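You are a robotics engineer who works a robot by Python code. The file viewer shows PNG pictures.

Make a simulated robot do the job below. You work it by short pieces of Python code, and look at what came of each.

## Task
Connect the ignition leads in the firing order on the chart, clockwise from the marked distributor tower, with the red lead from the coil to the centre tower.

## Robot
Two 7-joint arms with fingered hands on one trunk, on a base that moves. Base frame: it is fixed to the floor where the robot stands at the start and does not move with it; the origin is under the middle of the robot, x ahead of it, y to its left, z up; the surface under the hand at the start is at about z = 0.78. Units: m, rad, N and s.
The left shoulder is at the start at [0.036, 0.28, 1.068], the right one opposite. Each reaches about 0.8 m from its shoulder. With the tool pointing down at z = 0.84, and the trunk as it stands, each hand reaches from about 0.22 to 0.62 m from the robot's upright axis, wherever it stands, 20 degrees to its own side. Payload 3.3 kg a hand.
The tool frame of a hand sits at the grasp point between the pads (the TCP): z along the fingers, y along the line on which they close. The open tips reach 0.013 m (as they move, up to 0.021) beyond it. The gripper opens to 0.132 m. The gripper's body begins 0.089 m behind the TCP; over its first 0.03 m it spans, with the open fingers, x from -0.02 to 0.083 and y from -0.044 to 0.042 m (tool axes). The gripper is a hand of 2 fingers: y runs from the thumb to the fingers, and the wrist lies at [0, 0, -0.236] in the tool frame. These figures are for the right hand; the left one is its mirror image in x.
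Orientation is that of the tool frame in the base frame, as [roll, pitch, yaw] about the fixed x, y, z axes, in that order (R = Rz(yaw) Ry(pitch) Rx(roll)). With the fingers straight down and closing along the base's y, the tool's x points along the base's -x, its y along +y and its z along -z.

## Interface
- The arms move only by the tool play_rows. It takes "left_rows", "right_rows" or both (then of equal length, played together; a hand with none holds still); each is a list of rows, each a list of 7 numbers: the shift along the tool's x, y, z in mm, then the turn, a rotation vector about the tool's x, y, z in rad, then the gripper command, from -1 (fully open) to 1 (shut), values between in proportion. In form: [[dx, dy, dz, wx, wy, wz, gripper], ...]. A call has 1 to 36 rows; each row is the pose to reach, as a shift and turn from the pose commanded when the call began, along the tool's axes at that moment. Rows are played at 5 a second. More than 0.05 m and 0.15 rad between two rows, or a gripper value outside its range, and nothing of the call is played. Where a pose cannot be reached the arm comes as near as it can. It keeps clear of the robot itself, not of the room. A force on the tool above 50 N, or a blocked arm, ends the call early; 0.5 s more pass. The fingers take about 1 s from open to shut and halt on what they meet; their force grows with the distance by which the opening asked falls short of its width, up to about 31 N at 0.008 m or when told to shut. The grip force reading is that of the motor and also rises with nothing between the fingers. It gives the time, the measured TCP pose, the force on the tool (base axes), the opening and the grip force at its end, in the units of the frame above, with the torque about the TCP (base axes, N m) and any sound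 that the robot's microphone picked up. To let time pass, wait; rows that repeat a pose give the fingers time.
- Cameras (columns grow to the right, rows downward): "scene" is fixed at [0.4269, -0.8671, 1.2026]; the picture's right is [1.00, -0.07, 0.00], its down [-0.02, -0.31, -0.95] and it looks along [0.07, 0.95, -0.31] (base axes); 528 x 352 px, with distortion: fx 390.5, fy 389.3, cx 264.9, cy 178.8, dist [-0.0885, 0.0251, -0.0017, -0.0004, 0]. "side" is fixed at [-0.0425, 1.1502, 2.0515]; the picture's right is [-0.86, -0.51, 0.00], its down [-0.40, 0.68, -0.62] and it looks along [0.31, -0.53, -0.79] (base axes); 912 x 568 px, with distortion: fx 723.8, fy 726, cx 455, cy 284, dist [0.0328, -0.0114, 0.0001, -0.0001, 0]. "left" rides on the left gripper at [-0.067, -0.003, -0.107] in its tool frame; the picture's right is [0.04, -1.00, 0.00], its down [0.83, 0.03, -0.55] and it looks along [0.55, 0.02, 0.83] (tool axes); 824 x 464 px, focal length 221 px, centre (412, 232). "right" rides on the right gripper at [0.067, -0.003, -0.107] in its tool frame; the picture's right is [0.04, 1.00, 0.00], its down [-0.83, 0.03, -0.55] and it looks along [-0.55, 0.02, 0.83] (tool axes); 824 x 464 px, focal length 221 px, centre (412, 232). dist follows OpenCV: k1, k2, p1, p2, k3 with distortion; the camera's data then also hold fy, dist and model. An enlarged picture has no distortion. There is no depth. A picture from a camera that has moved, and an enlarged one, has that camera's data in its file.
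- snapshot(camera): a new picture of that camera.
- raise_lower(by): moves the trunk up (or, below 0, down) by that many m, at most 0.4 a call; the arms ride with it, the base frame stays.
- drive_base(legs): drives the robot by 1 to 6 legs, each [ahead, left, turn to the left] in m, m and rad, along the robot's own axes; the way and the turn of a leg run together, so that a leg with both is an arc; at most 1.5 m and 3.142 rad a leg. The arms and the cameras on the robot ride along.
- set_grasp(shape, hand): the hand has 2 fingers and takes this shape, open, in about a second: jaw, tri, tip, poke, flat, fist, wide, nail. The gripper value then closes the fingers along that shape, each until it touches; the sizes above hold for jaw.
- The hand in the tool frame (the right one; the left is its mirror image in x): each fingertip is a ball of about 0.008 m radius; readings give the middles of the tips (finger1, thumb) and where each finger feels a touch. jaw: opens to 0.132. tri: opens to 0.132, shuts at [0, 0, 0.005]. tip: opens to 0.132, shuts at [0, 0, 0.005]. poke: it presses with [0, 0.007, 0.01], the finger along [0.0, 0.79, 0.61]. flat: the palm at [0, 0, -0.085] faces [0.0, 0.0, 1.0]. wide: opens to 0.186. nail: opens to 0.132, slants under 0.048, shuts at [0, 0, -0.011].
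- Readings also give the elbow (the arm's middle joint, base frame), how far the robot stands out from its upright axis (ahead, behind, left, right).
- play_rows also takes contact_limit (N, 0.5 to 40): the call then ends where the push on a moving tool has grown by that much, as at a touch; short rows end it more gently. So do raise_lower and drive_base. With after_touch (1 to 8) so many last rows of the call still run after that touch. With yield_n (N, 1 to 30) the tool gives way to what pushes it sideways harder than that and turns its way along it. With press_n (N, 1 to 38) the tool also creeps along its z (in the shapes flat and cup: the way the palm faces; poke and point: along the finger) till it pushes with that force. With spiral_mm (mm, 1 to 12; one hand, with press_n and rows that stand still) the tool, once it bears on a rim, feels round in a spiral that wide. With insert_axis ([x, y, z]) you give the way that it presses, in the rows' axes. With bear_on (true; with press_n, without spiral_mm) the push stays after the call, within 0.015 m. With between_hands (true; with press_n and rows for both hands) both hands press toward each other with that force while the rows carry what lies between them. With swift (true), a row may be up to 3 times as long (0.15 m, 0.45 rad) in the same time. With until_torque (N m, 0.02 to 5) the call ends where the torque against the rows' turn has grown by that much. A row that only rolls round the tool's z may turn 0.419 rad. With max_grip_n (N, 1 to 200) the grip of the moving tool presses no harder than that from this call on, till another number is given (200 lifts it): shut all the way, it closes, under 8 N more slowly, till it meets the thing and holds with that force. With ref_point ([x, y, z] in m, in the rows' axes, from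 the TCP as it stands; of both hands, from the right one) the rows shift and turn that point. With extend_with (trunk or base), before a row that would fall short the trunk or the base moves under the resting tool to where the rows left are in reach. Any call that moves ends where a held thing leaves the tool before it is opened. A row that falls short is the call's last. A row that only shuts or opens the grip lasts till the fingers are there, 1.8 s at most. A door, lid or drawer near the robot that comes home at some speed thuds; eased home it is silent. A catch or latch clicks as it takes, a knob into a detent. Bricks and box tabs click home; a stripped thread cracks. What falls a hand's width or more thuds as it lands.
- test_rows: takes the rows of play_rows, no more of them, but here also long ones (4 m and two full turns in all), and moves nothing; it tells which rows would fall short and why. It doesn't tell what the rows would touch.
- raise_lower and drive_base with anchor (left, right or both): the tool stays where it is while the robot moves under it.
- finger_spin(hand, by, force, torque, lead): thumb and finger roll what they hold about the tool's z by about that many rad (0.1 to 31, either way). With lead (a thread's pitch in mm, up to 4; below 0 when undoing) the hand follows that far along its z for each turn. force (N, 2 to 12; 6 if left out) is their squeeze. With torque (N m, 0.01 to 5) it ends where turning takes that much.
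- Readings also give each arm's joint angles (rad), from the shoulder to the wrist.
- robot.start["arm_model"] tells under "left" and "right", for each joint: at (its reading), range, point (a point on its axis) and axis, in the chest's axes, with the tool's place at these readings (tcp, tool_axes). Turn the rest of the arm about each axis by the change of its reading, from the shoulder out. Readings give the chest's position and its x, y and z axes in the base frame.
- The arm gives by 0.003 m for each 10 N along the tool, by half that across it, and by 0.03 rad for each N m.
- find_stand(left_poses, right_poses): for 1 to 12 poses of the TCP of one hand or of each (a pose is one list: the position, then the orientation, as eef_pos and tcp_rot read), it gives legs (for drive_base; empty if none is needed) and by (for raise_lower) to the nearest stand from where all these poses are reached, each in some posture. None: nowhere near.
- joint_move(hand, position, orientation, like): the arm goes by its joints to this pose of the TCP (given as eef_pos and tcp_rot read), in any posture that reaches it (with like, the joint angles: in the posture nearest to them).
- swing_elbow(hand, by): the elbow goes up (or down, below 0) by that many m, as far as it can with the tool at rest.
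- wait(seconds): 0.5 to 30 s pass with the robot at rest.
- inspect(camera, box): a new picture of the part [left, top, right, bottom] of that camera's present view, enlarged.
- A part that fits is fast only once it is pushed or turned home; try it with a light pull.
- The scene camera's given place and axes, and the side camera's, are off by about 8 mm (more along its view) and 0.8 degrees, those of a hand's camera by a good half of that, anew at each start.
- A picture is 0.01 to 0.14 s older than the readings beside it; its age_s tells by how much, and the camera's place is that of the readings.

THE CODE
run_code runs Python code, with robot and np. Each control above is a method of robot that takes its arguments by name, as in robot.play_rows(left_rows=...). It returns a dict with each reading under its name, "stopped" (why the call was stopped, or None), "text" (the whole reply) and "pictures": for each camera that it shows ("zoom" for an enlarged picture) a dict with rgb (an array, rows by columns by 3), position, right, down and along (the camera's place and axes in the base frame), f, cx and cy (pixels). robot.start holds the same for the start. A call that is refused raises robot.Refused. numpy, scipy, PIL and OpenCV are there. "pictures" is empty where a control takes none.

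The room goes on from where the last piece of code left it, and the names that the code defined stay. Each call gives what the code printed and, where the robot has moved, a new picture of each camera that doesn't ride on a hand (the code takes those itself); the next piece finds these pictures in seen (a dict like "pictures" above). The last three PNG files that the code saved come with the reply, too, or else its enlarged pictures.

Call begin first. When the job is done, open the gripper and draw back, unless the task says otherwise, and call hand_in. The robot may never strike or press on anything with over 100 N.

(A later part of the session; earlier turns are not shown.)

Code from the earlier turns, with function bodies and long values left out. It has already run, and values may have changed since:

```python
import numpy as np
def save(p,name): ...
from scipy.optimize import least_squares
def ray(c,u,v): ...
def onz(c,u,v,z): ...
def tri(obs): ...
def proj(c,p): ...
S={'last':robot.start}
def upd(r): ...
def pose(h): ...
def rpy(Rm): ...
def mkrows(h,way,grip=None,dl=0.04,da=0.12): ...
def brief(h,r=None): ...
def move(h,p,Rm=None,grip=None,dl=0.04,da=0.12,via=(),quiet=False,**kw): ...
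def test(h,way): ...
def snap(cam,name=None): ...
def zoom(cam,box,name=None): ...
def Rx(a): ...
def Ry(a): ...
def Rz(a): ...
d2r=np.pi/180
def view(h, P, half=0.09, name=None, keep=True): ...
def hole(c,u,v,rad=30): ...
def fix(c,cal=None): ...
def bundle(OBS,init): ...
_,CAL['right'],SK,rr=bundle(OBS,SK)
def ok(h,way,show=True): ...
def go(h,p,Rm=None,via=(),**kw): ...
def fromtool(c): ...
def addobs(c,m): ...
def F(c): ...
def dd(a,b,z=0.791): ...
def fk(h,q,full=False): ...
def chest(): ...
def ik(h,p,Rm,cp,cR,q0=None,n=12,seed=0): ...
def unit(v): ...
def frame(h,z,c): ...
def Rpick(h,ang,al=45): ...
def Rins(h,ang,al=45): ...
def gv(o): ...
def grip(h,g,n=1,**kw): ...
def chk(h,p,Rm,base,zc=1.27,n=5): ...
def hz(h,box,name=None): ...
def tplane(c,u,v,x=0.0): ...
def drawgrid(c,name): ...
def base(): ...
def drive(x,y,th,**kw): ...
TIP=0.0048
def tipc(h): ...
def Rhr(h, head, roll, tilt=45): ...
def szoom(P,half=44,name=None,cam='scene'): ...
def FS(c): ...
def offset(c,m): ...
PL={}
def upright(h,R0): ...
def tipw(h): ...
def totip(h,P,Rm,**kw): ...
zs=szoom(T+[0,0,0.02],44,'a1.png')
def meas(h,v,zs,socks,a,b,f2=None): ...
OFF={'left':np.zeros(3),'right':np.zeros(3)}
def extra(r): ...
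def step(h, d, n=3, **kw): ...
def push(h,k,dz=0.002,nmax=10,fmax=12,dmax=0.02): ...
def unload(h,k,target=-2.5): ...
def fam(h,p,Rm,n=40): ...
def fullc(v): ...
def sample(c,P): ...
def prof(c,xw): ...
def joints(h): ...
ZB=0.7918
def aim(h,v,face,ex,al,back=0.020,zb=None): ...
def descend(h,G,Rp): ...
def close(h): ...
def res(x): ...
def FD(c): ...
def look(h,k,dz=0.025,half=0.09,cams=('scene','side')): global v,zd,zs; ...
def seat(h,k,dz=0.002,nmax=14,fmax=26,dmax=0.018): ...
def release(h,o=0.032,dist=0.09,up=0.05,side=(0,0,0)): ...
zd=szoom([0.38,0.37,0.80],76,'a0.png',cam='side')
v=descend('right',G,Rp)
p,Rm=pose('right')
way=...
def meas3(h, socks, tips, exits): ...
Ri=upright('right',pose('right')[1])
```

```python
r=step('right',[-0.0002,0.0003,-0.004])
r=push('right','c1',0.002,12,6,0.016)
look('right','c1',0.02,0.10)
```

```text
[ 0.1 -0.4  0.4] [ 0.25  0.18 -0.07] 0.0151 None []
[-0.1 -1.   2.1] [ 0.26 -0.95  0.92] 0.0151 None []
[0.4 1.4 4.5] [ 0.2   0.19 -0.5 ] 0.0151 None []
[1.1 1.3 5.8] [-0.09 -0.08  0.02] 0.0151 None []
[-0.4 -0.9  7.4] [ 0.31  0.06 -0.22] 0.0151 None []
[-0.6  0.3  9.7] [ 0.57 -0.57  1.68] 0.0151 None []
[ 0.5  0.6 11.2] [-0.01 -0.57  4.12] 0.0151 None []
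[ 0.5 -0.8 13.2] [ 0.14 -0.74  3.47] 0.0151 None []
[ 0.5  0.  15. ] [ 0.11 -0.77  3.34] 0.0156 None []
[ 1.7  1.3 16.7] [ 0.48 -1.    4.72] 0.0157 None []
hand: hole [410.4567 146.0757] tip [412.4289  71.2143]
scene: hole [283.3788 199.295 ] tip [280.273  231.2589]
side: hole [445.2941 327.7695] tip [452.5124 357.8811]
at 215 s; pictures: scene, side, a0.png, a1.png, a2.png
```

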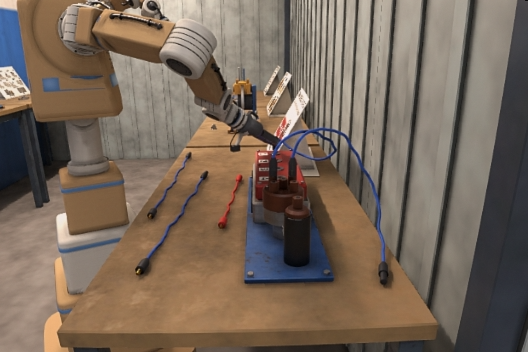

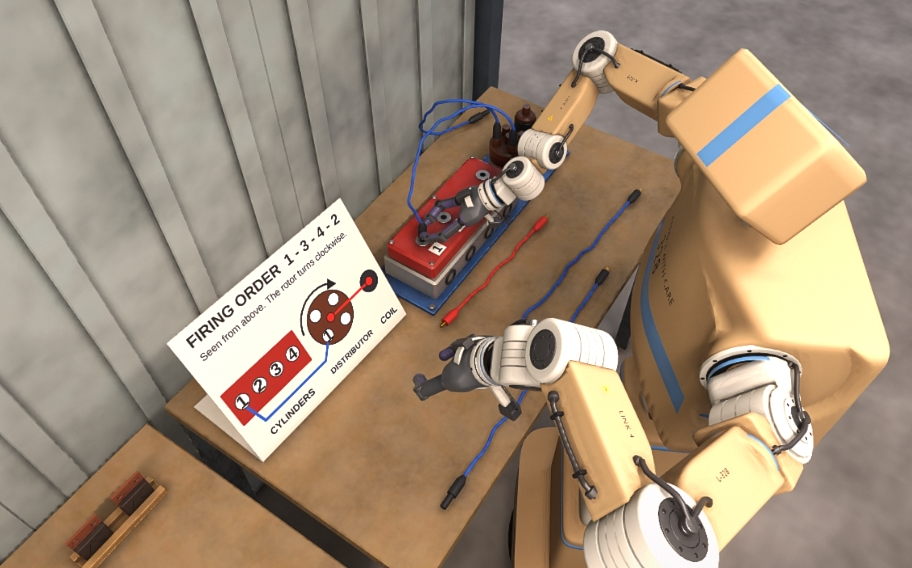

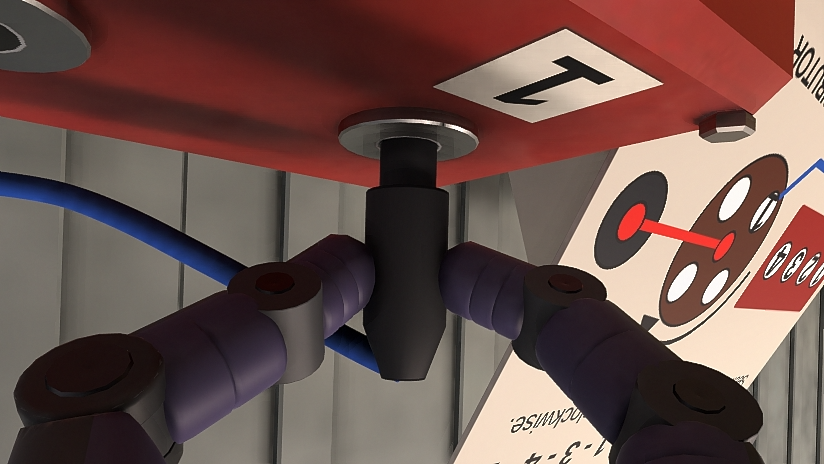

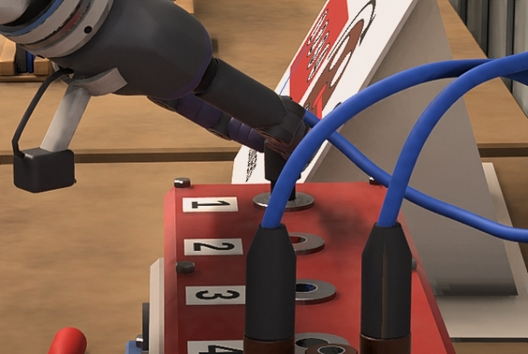

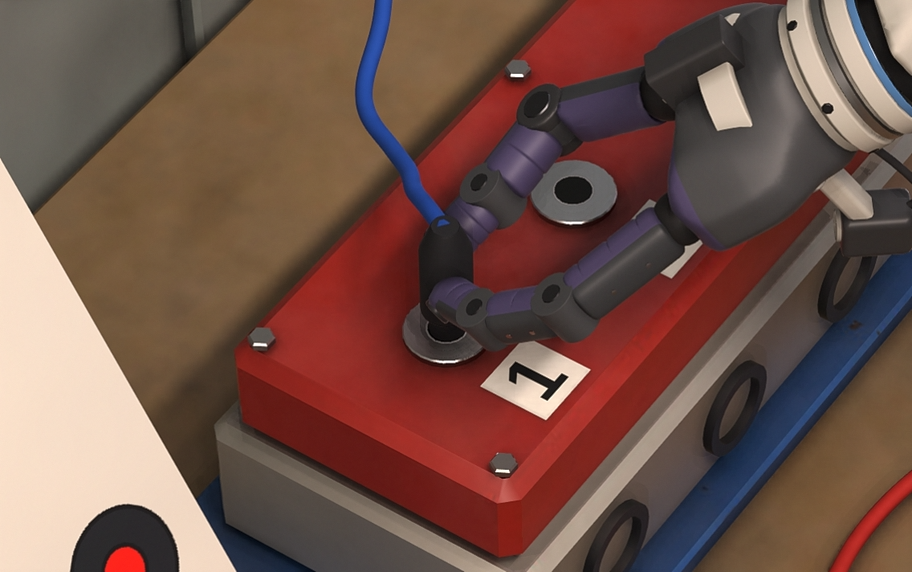

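```python
sn=seat('right','c1',dmax=0.032,nmax=16)
if sn:
    SEAT=(SK['c1']+OFF['right']-tipw('right'))[2]-0.001; unload('right','c1')
look('right','c1',0.02,0.10)
```

```text
[-0.   0.7 19.2] [ 0.54 -1.51  6.77] 0.0157 None []
[-0.3  0.6 18.1] [ 0.59 -2.13  9.72] 0.0158 None []
[ 0.1 -0.2 19.1] [-0.11 -1.74 12.24] 0.0159 None []
[ 1.2  0.6 22.3] [ 0.6  -1.81  9.57] 0.0159 None []
[ 0.7 -1.4 24.4] [ 1.34 -2.94 10.  ] 0.0159 None []
[ 2.1  0.3 26.2] [ 1.08 -2.93  9.85] 0.0159 None []
[ 1.9 -0.2 28.3] [ 0.87 -1.68 10.19] 0.0159 None ['heard: snap']
[ 1.6 -0.4 28.6] [ 0.79 -2.99 13.5 ] 0.0158 None []
[ 1.9 -0.2 28.1] [2.63, -1.8, 7.27] []
[ 2.3  0.1 27.9] [3.54, 0.48, -0.11] []
[ 0.9  0.4 28.6] [2.47, -0.32, -2.63] []
hand: hole [413.0034 153.2528] tip [417.4289  28.6143]
scene: hole [283.3788 199.295 ] tip [281.5276 252.9046]
side: hole [445.2941 327.7695] tip [450.2136 380.2656]
at 223 s; pictures: scene, side, a0.png, a1.png, a2.png
```

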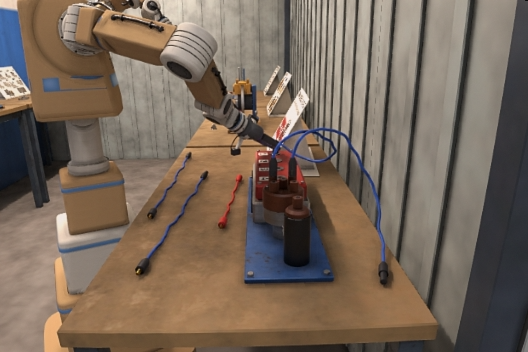

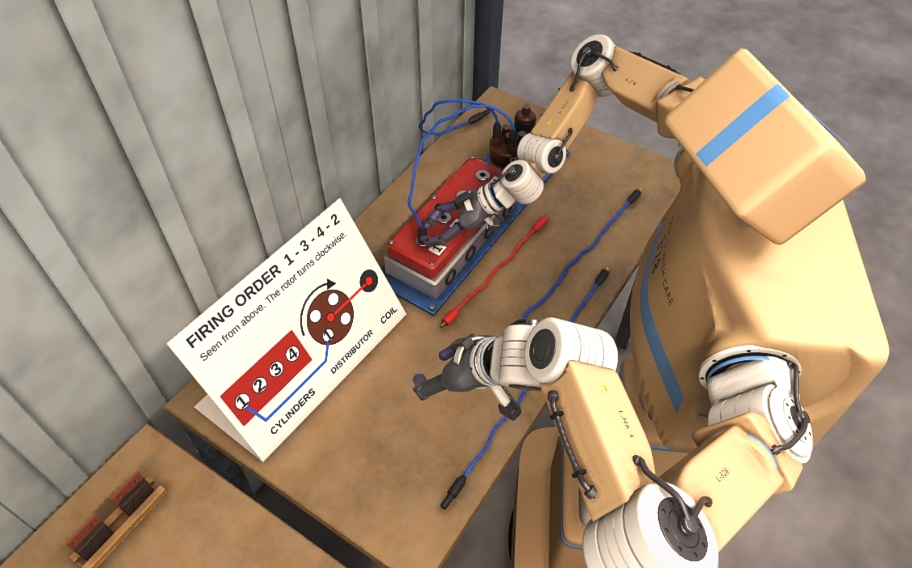

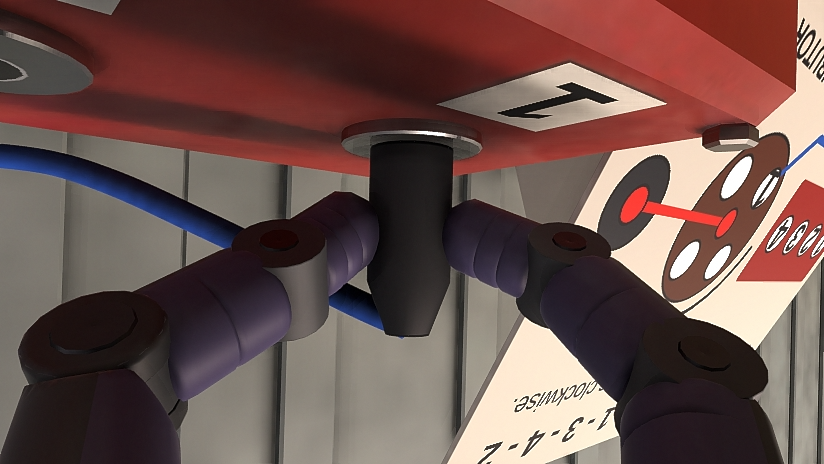

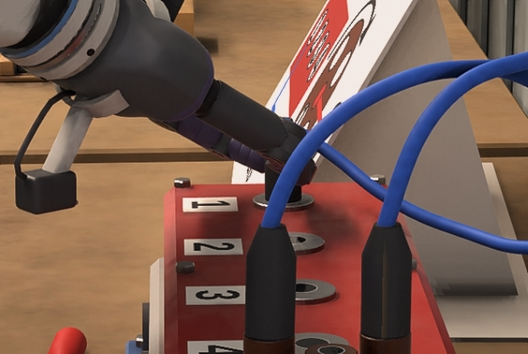

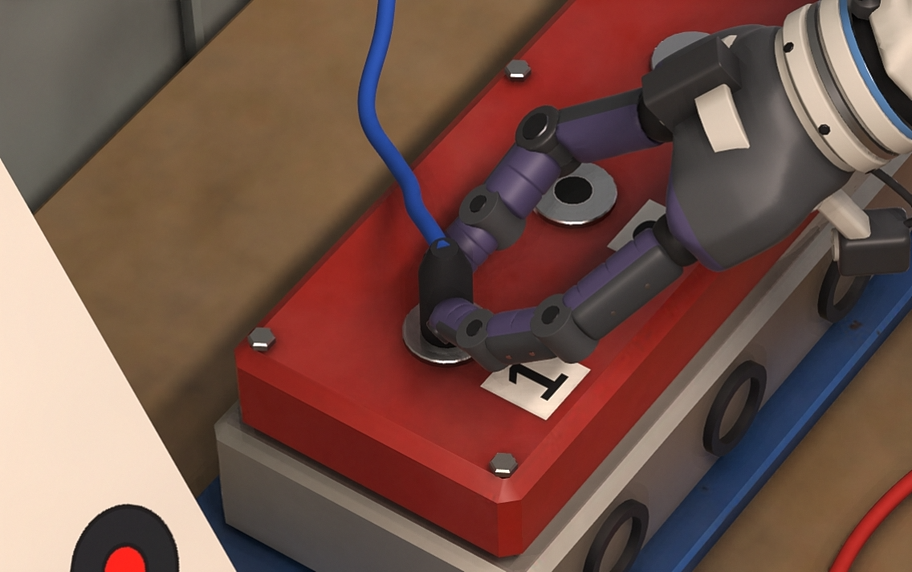

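```python
release('right',0.034,0.08,0.06)
go('right',[0.43,0.18,1.17],Rins('right',45,45)); joints('right')
zd=szoom([0.68,-0.18,0.80],76,'a0.png',cam='side')
zs=szoom([0.68,-0.18,0.80],44,'a1.png')
```

```text
right t 224.4 pos [0.5304, 0.2964, 0.9159] rot [3.117, 0.975, -2.555] F [-0.4, 0.6, -1.0] T [-0.02, 0.0, -0.02] open 0.034 gf 0.2 stop None
  tips [[0.0009, 0.0242, 0.0052], [0.0004, -0.0261, 0.005]]
right t 226.8 pos [0.4645, 0.2497, 0.9775] rot [3.117, 0.975, -2.555] F [0.6, 0.1, 0.2] T [0.0, -0.05, 0.0] open 0.0341 gf 0.2 stop None
right t 229.3 pos [0.4308, 0.1817, 1.1702] rot [3.139, 0.787, -2.361] F [0.9, 0.4, 0.3] T [0.0, -0.04, 0.0] open 0.034 gf 0.1 stop None
right [2.958, 1.504, -2.262, 2.442, -1.299, 0.115, 0.681] elbow [0.2282, -0.1459, 1.2972]
at 229 s; pictures: scene, side, a0.png, a1.png
```

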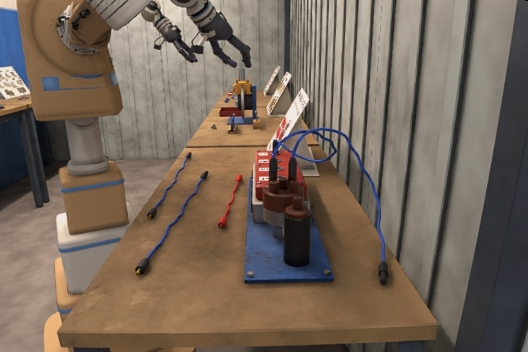

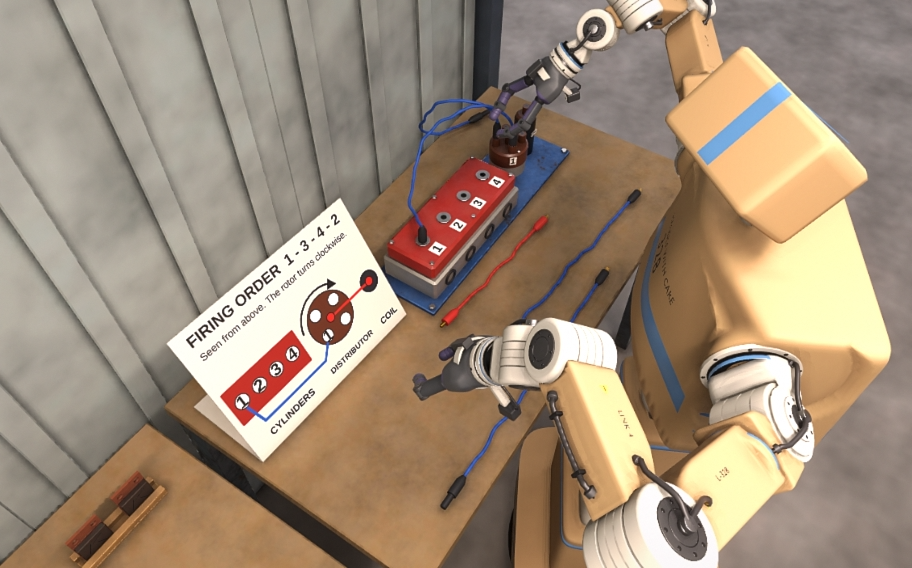

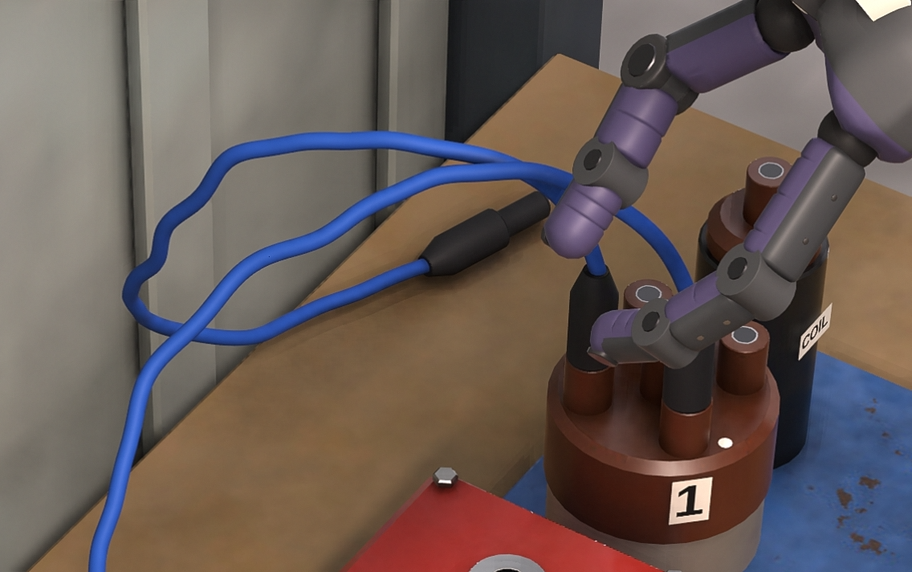

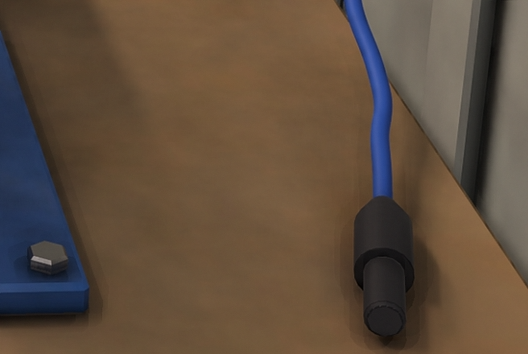

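```python
fs,fd=FS(zs),FD(zd)
tp,e=tri([(fs,383.5,319),(fd,543,203)]); ex,e2=tri([(fs,383,203),(fd,425,266)]); print(tp,e,ex,e2)
A=onz(fs,384,268,ZB);B=onz(fs,383,203,ZB); print(A,B, onz(fd,500,228,ZB),onz(fd,425,266,ZB))
t=unit((tp-ex)*[1,1,0]); hd=np.degrees(np.arctan2(t[1],t[0])); G=ex+t*0.022; G[2]=ZB; print(hd,G)
for b in [(0.0,0.07,60),(0.0,0.07,70),(0.0,0.07,80),(0.0,0.15,70),(0.0,0.03,50)]:
    cR=Rz(b[2]*d2r); s=ik('right',G,Rpick('right',hd,28),np.array([b[0],b[1],1.26]),cR,n=8)
    print(b,[(round(m,2),q.round(2),e.round(2)) for m,q,e in s[:8:3]])
for b in [(0.0,0.05,-70),(0.0,0.02,-80),(0.0,0.0,-90)]:
    print('L',b,chk('left',G,Rpick('left',hd,28),b,1.26,4))
```

```text
[ 0.6814 -0.2594  0.7912] [0.9, 0.9] [ 0.7052 -0.1935  0.7919] [1.5, 1.5]
[ 0.6928 -0.2314  0.7918] [ 0.7071 -0.1921  0.7918] [ 0.6879 -0.2329  0.7918] [ 0.7035 -0.1928  0.7918]
-109.85174832970024 [ 0.6977 -0.2142  0.7918]
(0.0, 0.07, 60) [(0.31, array([ 0.34,  0.95,  0.51,  0.35, -0.58, -1.41, -2.18]), array([ 0.5 , -0.11,  1.12]))]
(0.0, 0.07, 70) [(0.33, array([ 0.6 ,  1.17, -2.17,  0.36, -0.8 ,  0.82, -0.4 ]), array([ 0.53, -0.04,  1.14]))]
(0.0, 0.07, 80) [(0.58, array([-0.11,  1.35, -1.63,  0.61, -0.46,  0.77, -0.14]), array([ 0.55, -0.02,  1.17])), (0.27, array([-0.12,  0.91,  1.41,  0.3 ,  0.76, -1.24,  2.68]), array([ 0.52, -0.02,  1.1 ]))]
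(0.0, 0.15, 70) [(0.18, array([ 0.1 ,  1.18, -2.15,  0.22, -0.09,  1.03,  0.14]), array([ 0.51, -0.02,  1.12]))]
(0.0, 0.03, 50) []
L (0.0, 0.05, -70) None
L (0.0, 0.02, -80) ('0.44', array([ 0.53,  0.69,  1.31,  0.48, -0.61, -1.37,  0.31]), array([ 0.5 , -0.03,  1.08]))
L (0.0, 0.0, -90) ('0.54', array([-0.09,  1.26, -0.33,  0.57, -0.9 ,  0.62,  1.95]), array([ 0.55, -0.04,  1.16]))
at 229 s; pictures: none, as the robot has not moved
```

```python
drive(-0.03,0.12,80)
drive(0.02,0.07,80)
joints('right'); print(pose('right'))
Rp=Rpick('right',hd,28)
for e,q,m in fam('right',G,Rp,60)[:30:2]: print(e.round(2),q.round(2),round(m,2))
```

```text
base [-0.0274, 0.1202, 1.393] stop None L [-0.1287, 0.5743, 1.17] R [0.3923, 0.4216, 1.1693]
base [0.0203, 0.0689, 1.396] stop None L [-0.0827, 0.5259, 1.1682] R [0.439, 0.3739, 1.1703]
right [2.953, 1.503, -2.257, 2.442, -1.299, 0.115, 0.681] elbow [0.588, 0.016, 1.2973]
(array([0.439 , 0.3739, 1.1703]), array([[ 0.1202, -0.9854, -0.1207],
       [-0.6971, -0.1704,  0.6964],
       [-0.7068,  0.0004, -0.7074]]))
[ 0.58 -0.01  1.2 ] [ 0.17  1.44 -2.05  0.87 -0.2   0.66  0.1 ] 0.52
[ 0.58 -0.01  1.2 ] [ 0.08  1.44 -1.91  0.86 -0.26  0.66  0.05] 0.65
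[ 0.58 -0.02  1.2 ] [-0.05  1.44 -1.73  0.85 -0.33  0.65 -0.01] 0.82
[ 0.58 -0.02  1.19] [-0.11  1.44 -1.65  0.85 -0.36  0.65 -0.04] 0.81
[ 0.58 -0.02  1.19] [ 2.94  1.71  1.64  0.83 -0.42  0.64 -0.1 ] 0.03
[ 0.58 -0.    1.19] [ 0.47  1.41 -2.56  0.88  0.06  0.67  0.32] 0.01
[ 0.58 -0.02  1.19] [ 2.89  1.71  1.71  0.82 -0.46  0.64 -0.12] 0.08
[ 0.57 -0.03  1.19] [-0.42  1.4  -1.11  0.76 -0.63  0.6  -0.28] 0.72
[ 0.57 -0.03  1.18] [ 2.66  1.77  2.19  0.7  -0.74  0.57 -0.4 ] 0.3
[ 0.57 -0.03  1.18] [-0.48  1.35 -0.92  0.67 -0.78  0.56 -0.44] 0.64
[ 0.57 -0.03  1.18] [-0.48  1.35 -0.9   0.66 -0.81  0.55 -0.47] 0.62
[ 0.57 -0.03  1.17] [-0.48  1.35 -0.89  0.65 -0.81  0.55 -0.47] 0.62
[ 0.57 -0.03  1.17] [-0.48  1.34 -0.88  0.65 -0.82  0.55 -0.49] 0.61
[ 0.57 -0.03  1.17] [-0.47  1.33 -0.85  0.61 -0.86  0.54 -0.53] 0.58
[ 0.56 -0.04  1.15] [ 2.69  2.03 -2.25  0.03 -1.02 -0.84 -1.82] 0.0
at 235 s; pictures: scene, side
```

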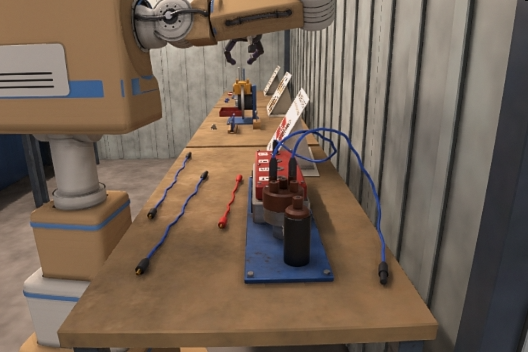

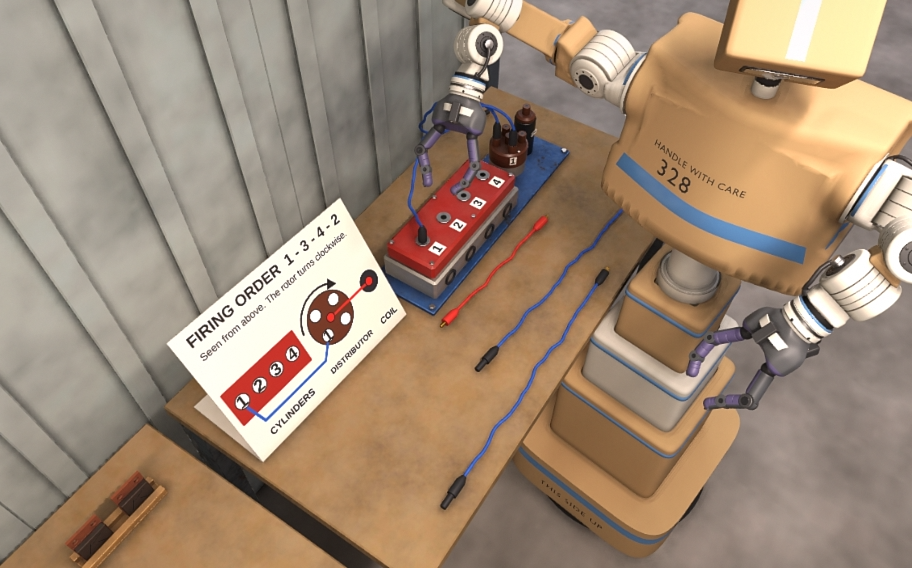

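```python
way=[([0.60,0.20,1.17],Rins('right',85,65)),([0.68,-0.05,1.16],Rins('right',75,85)),([0.68,-0.22,1.10],Rpick('right',hd,10)),([0.68,-0.25,0.95],Rp),(G+[0,0,0.06],Rp)]
print(ok('right',way+[(G,Rp)]))
print(ok('right',way[:2]))
```

```text
True
True
at 235 s; pictures: scene, side
```

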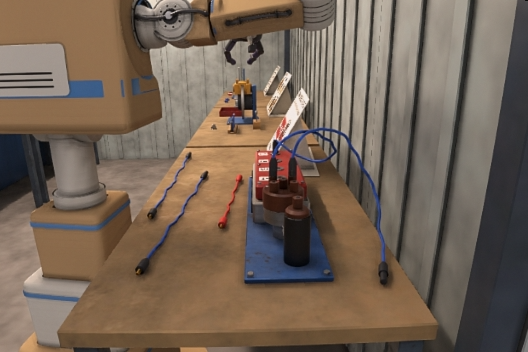

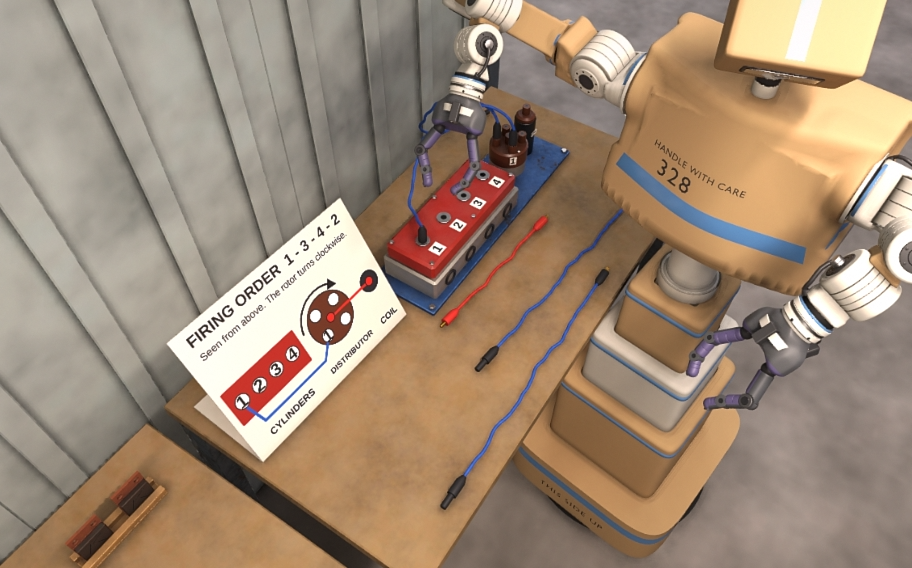

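```python
def links(h):
    cp,cR=chest(); P,RR,pts,axs=fk(h,S['last'][h+'_joint angles'],True); print('elbow,j5,j6',(cp+pts[3:6]@cR.T).round(3).tolist())
go('right',*way[1],via=way[:1],dl=0.025,grip=gv(0.04)); joints('right'); links('right')
go('right',*way[3],via=way[2:3],dl=0.025); joints('right'); links('right')
v=view('right',G,0.09,'a0.png',keep=False); save(v['full'],'a1.png')
```

```text
right t 241.8 pos [0.6807, -0.0512, 1.1574] rot [-3.141, 0.091, -1.834] F [0.9, -0.6, -0.6] T [0.0, -0.01, 0.0] open 0.0397 gf 0.1 stop None
right [0.665, 2.552, -1.119, 1.531, -1.328, 0.784, -0.634] elbow [0.4569, -0.1175, 1.4464]
elbow,j5,j6 [[0.458, -0.12, 1.446], [0.642, -0.041, 1.444], [0.674, -0.076, 1.391]]
right t 245.3 pos [0.679, -0.2505, 0.9507] rot [3.14, -0.495, -1.914] F [-1.0, 0.5, -0.4] T [0.0, 0.01, 0.06] open 0.0397 gf 0.2 stop None
right [0.831, 2.047, -1.979, 1.211, -1.052, 0.384, -0.635] elbow [0.5521, -0.095, 1.3284]
elbow,j5,j6 [[0.551, -0.095, 1.326], [0.713, -0.099, 1.207], [0.718, -0.148, 1.157]]
at 245 s; pictures: scene, side, a0.png, a1.png
```

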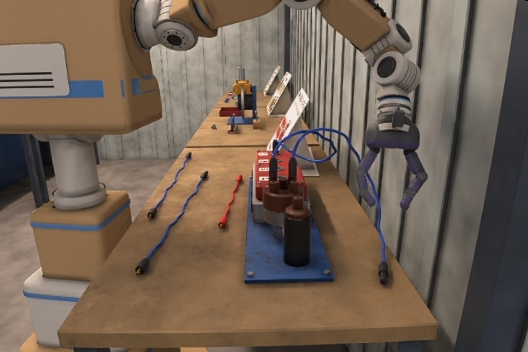

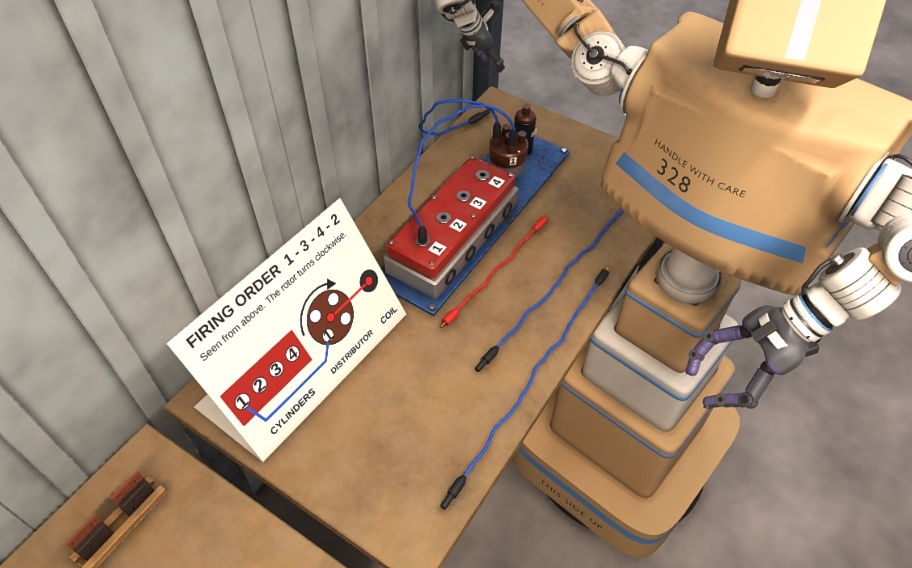

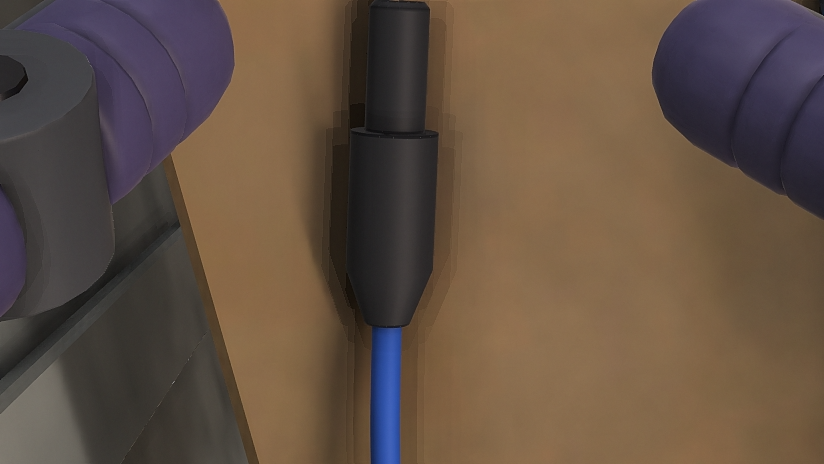

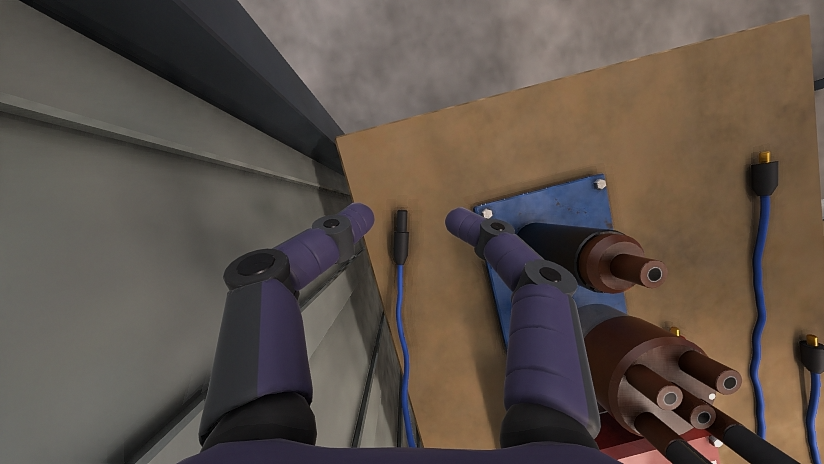

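```python
G,Rp=aim('right',v,(394,134),(386,322),24)
go('right',G+[0,0,0.05]-Rp[:,2]*TIP,Rp,dl=0.015,grip=gv(0.036)); joints('right'); links('right')
v=view('right',G,0.09,'a0.png',keep=False)
szoom([0.72,-0.12,0.98],100,'a1.png')
```

```text
face [ 0.6922 -0.2353  0.7918] exit [ 0.7061 -0.1969  0.7918] len 0.04078870533882342 heading -109.91947741313469
right t 247.3 pos [0.7001, -0.2142, 0.8459] rot [-3.14, -0.418, -1.921] F [-0.4, 0.1, 0.0] T [-0.03, -0.02, -0.02] open 0.0357 gf 0.0 stop None
right [1.157, 1.766, -2.553, 1.028, -0.686, 0.513, -0.37] elbow [0.5739, -0.0574, 1.2517]
elbow,j5,j6 [[0.576, -0.058, 1.254], [0.715, -0.081, 1.112], [0.733, -0.126, 1.061]]
at 247 s; pictures: scene, side, a0.png, a1.png
```

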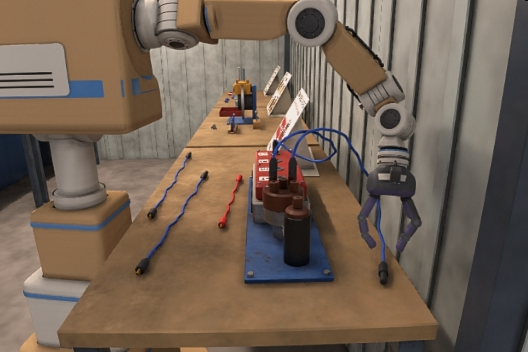

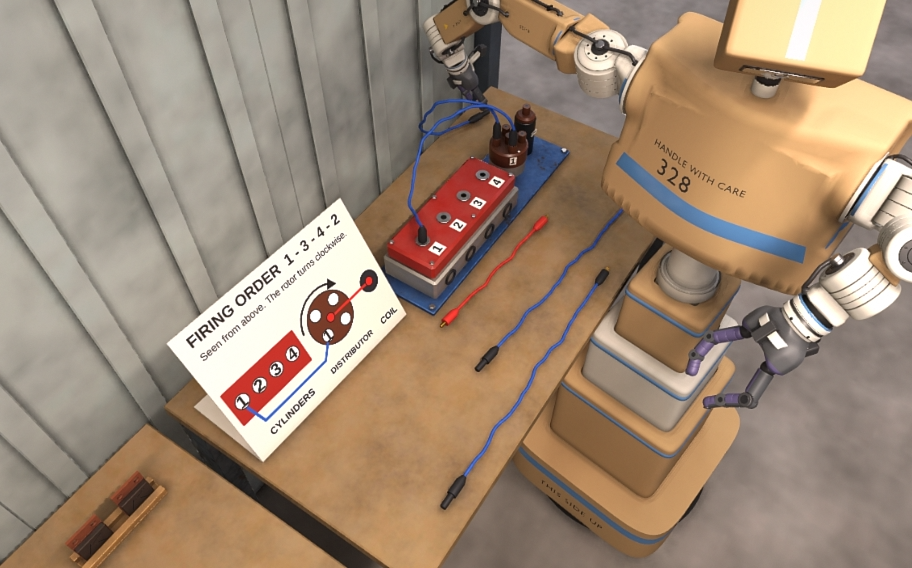

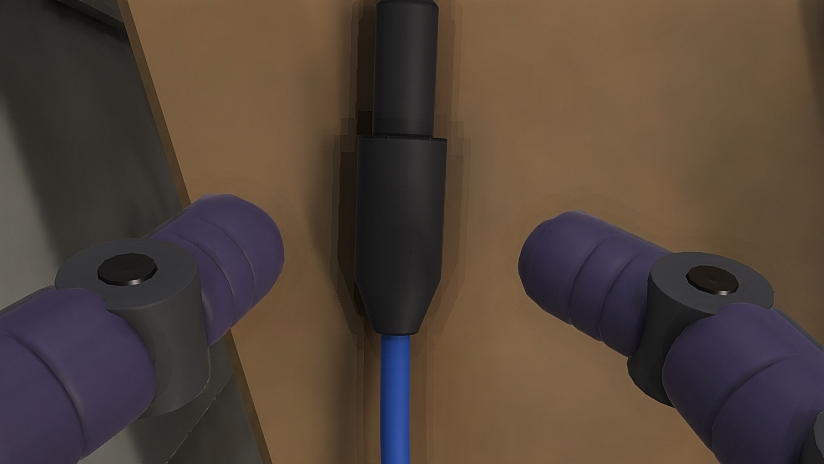

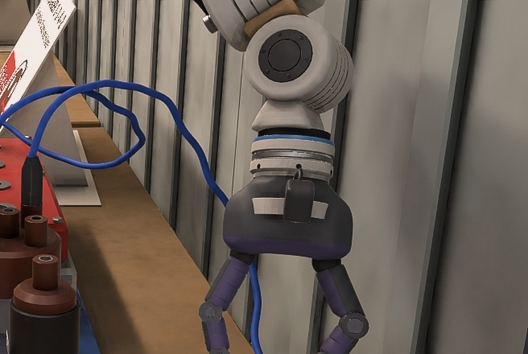

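```python
G,Rp=aim('right',v,(402,139),(395,331),24)
v=descend('right',G,Rp); joints('right'); links('right')
```

```text
face [ 0.6931 -0.2356  0.7918] exit [ 0.7068 -0.1973  0.7918] len 0.04062875895567992 heading -109.6696645096984
right t 248.5 pos [0.6995, -0.2144, 0.81] rot [3.136, -0.414, -1.913] F [0.7, 0.0, -0.3] T [-0.02, 0.02, 0.01] open 0.0357 gf 0.2 stop None
right t 250.9 pos [0.7017, -0.2163, 0.7941] rot [-3.137, -0.423, -1.916] F [1.2, -0.4, 1.3] T [0.01, 0.01, -0.03] open 0.0364 gf 0.1 stop stopped in row 10 (right hand): the force on the tool changed by as much as was asked; the commanded pose now lies on the row's line, as far along as the tool got
tipc [ 0.7011 -0.2182  0.7897] err [ 1.2153 -1.3918 -2.0769]
right [0.391, 1.478, -2.443, 0.946, 0.099, 0.62, 0.278] elbow [0.5837, -0.0117, 1.2051]
elbow,j5,j6 [[0.584, -0.014, 1.205], [0.7, -0.099, 1.066], [0.733, -0.125, 1.009]]
at 251 s; pictures: scene, side, a0.png
```

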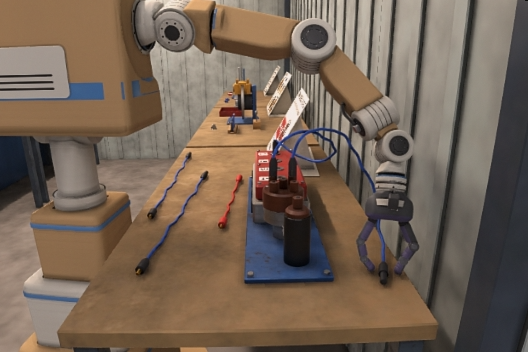

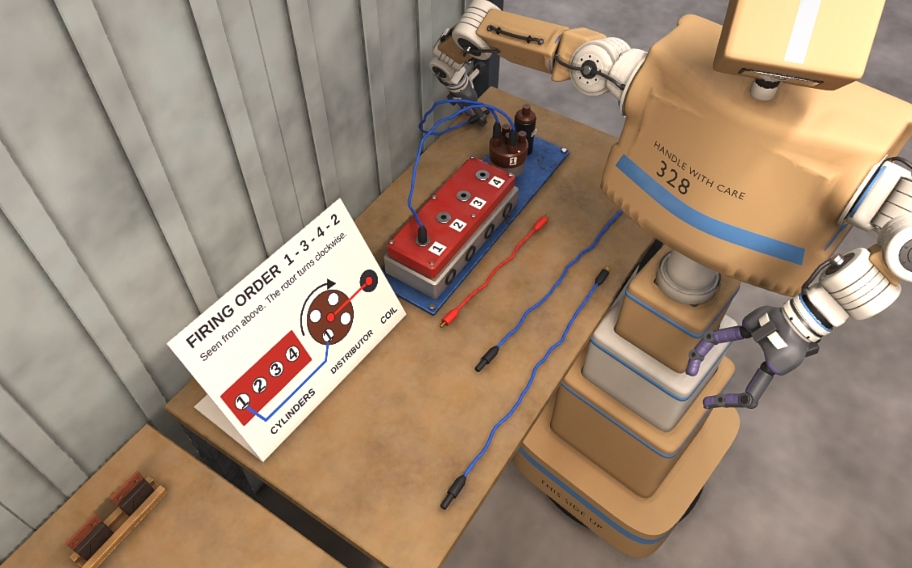

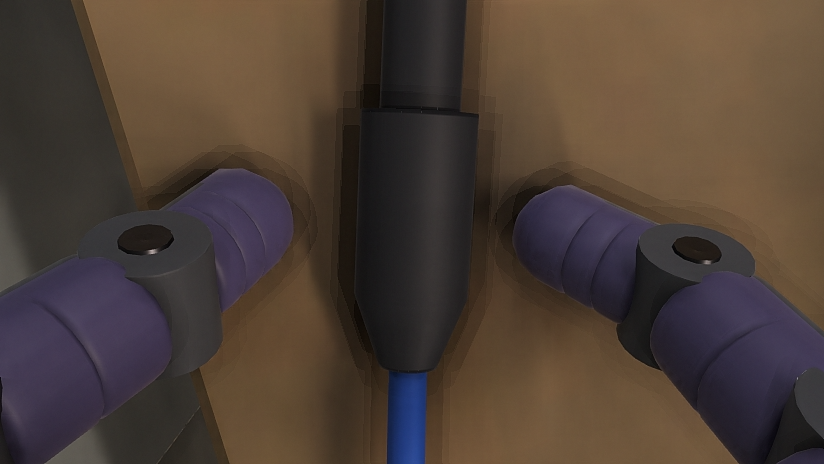

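```python
step('right',[-0.0014,0.0008,0.0005],2)
close('right')
p,Rm=pose('right')
way=[(p+[0,0,0.02],Rm),([0.68,-0.22,0.95],Rm),([0.66,-0.19,1.11],Rpick('right',hd,10)),([0.63,-0.05,1.19],Rins('right',75,85)),([0.58,0.12,1.18],Rins('right',80,65)),([0.53,0.2,1.13],Rins('right',80,35))]
print(ok('right',way))
go('right',*way[2],via=way[:2],dl=0.015,da=0.1); joints('right')
v=view('right',tipc('right'),0.09,'a0.png',keep=False)
```

```text
right t 253.6 pos [0.6999, -0.2158, 0.7969] rot [-3.137, -0.423, -1.916] F [-0.3, -0.3, 0.3] T [0.04, -0.01, 0.02] open 0.0192 gf 0.0 stop None
  tips [[-0.0003, 0.0183, 0.006], [0.0003, -0.019, 0.0051]]
right t 254.8 pos [0.6999, -0.2158, 0.7968] rot [-3.137, -0.423, -1.916] F [-0.1, 0.1, -0.3] T [0.03, 0.03, 0.02] open 0.0112 gf 31.3 stop None
  tips [[-0.0005, 0.0137, 0.005], [-0.0001, -0.0128, 0.004]]
[[-0.0004, 0.0096, 0.0051], [-0.0002, -0.0077, 0.0043]]
right hand would fall short: row 7, 8, 9, 10, 11 (row 7: joint 2, 5 at its end (1 is at the shoulder); short by 0.006 m and 0.017 rad; the last pose is in reach with the trunk moved by -0.15 m; with extend_with the robot looks for a place from which the rows are in reach)
right fingertips at the last pose, as now bent (base frame): [[0.516, 0.206, 1.128], [0.543, 0.2, 1.129]]
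False
right t 259.7 pos [0.6594, -0.1896, 1.1094] rot [3.14, -0.169, -1.916] F [0.1, 1.0, 0.0] T [-0.03, -0.01, -0.03] open 0.0112 gf 30.6 stop None
right [0.225, 2.566, -1.848, 1.599, -0.363, 0.894, -0.354] elbow [0.4691, -0.0489, 1.4783]
at 260 s; pictures: scene, side, a0.png
```

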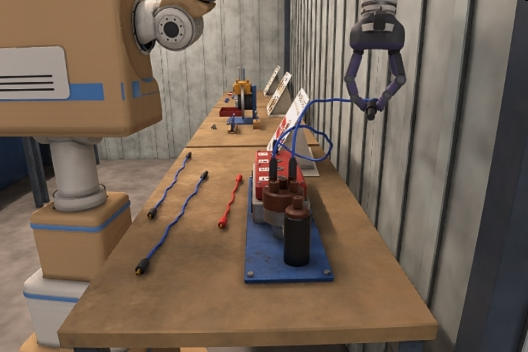

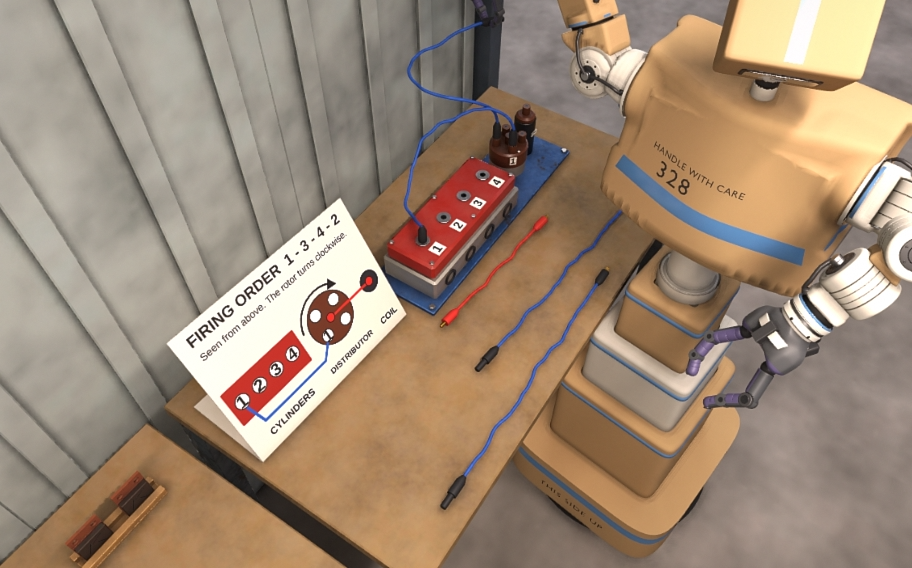

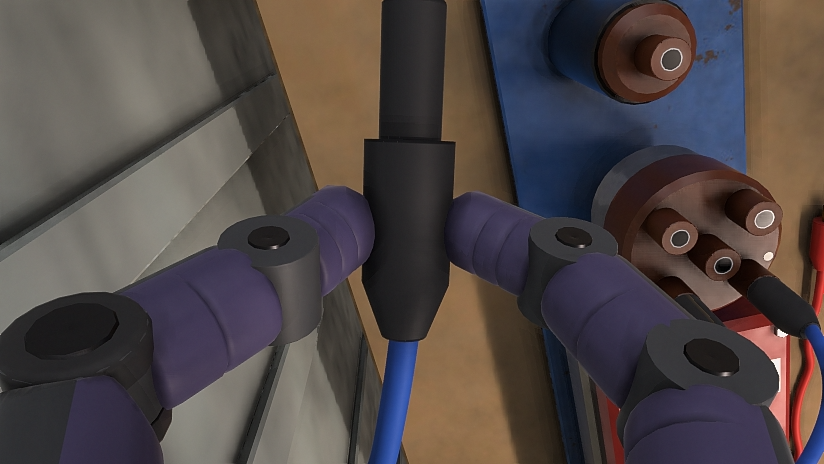

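```python
r=upd(robot.raise_lower(by=0.07)); brief('right')
drive(-0.12,0.19,80)
szoom([0.6,0.0,1.05],100,'a1.png'); szoom([0.6,0.05,1.05],130,'a2.png',cam='side')
```

```text
right t 261.3 pos [0.6586, -0.1916, 1.1792] rot [3.138, -0.169, -1.916] F [1.4, 0.0, 0.5] T [0.03, 0.0, -0.02] open 0.0112 gf 31.0 stop None
base [-0.1175, 0.1876, 1.395] stop None L [-0.2194, 0.6467, 1.2392] R [0.52, -0.0687, 1.1796]
at 264 s; pictures: scene, side, a1.png, a2.png
```

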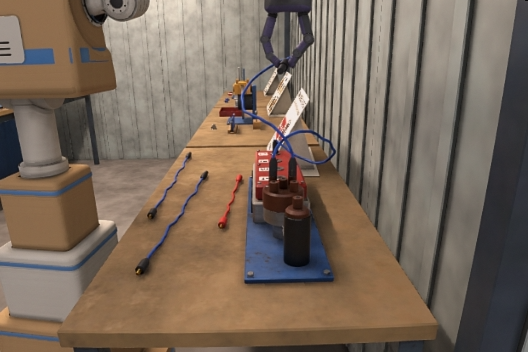

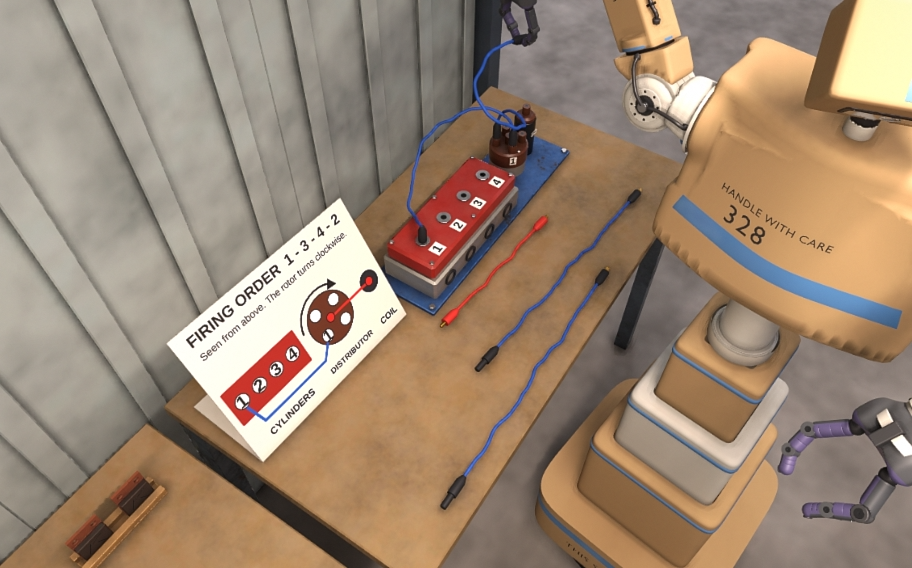

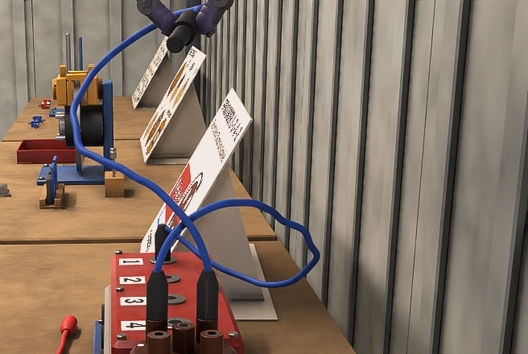

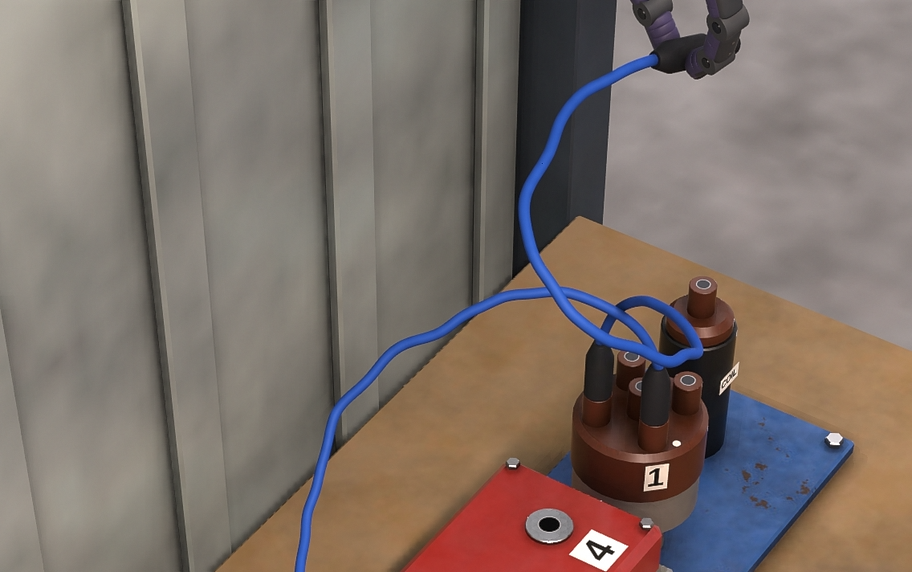

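```python
way=[([0.58,0.0,1.24],Rins('right',72,90)),([0.62,0.15,1.24],Rins('right',75,70)),([0.64,0.27,1.19],Rins('right',75,50))]
print(ok('right',way))
go('right',*way[2],via=way[:2],dl=0.015,da=0.1); joints('right')
szoom([0.6,0.05,1.05],100,'a1.png'); szoom([0.6,0.12,1.05],150,'a2.png',cam='side')
```

```text
True
right t 270.6 pos [0.6387, 0.268, 1.1913] rot [3.141, 0.697, -1.836] F [0.2, -0.2, -0.4] T [0.01, -0.05, 0.05] open 0.0113 gf 31.2 stop None
right [0.538, 2.337, -1.382, 1.531, 0.024, 0.742, 0.215] elbow [0.3715, 0.0331, 1.4842]
at 271 s; pictures: scene, side, a1.png, a2.png
```

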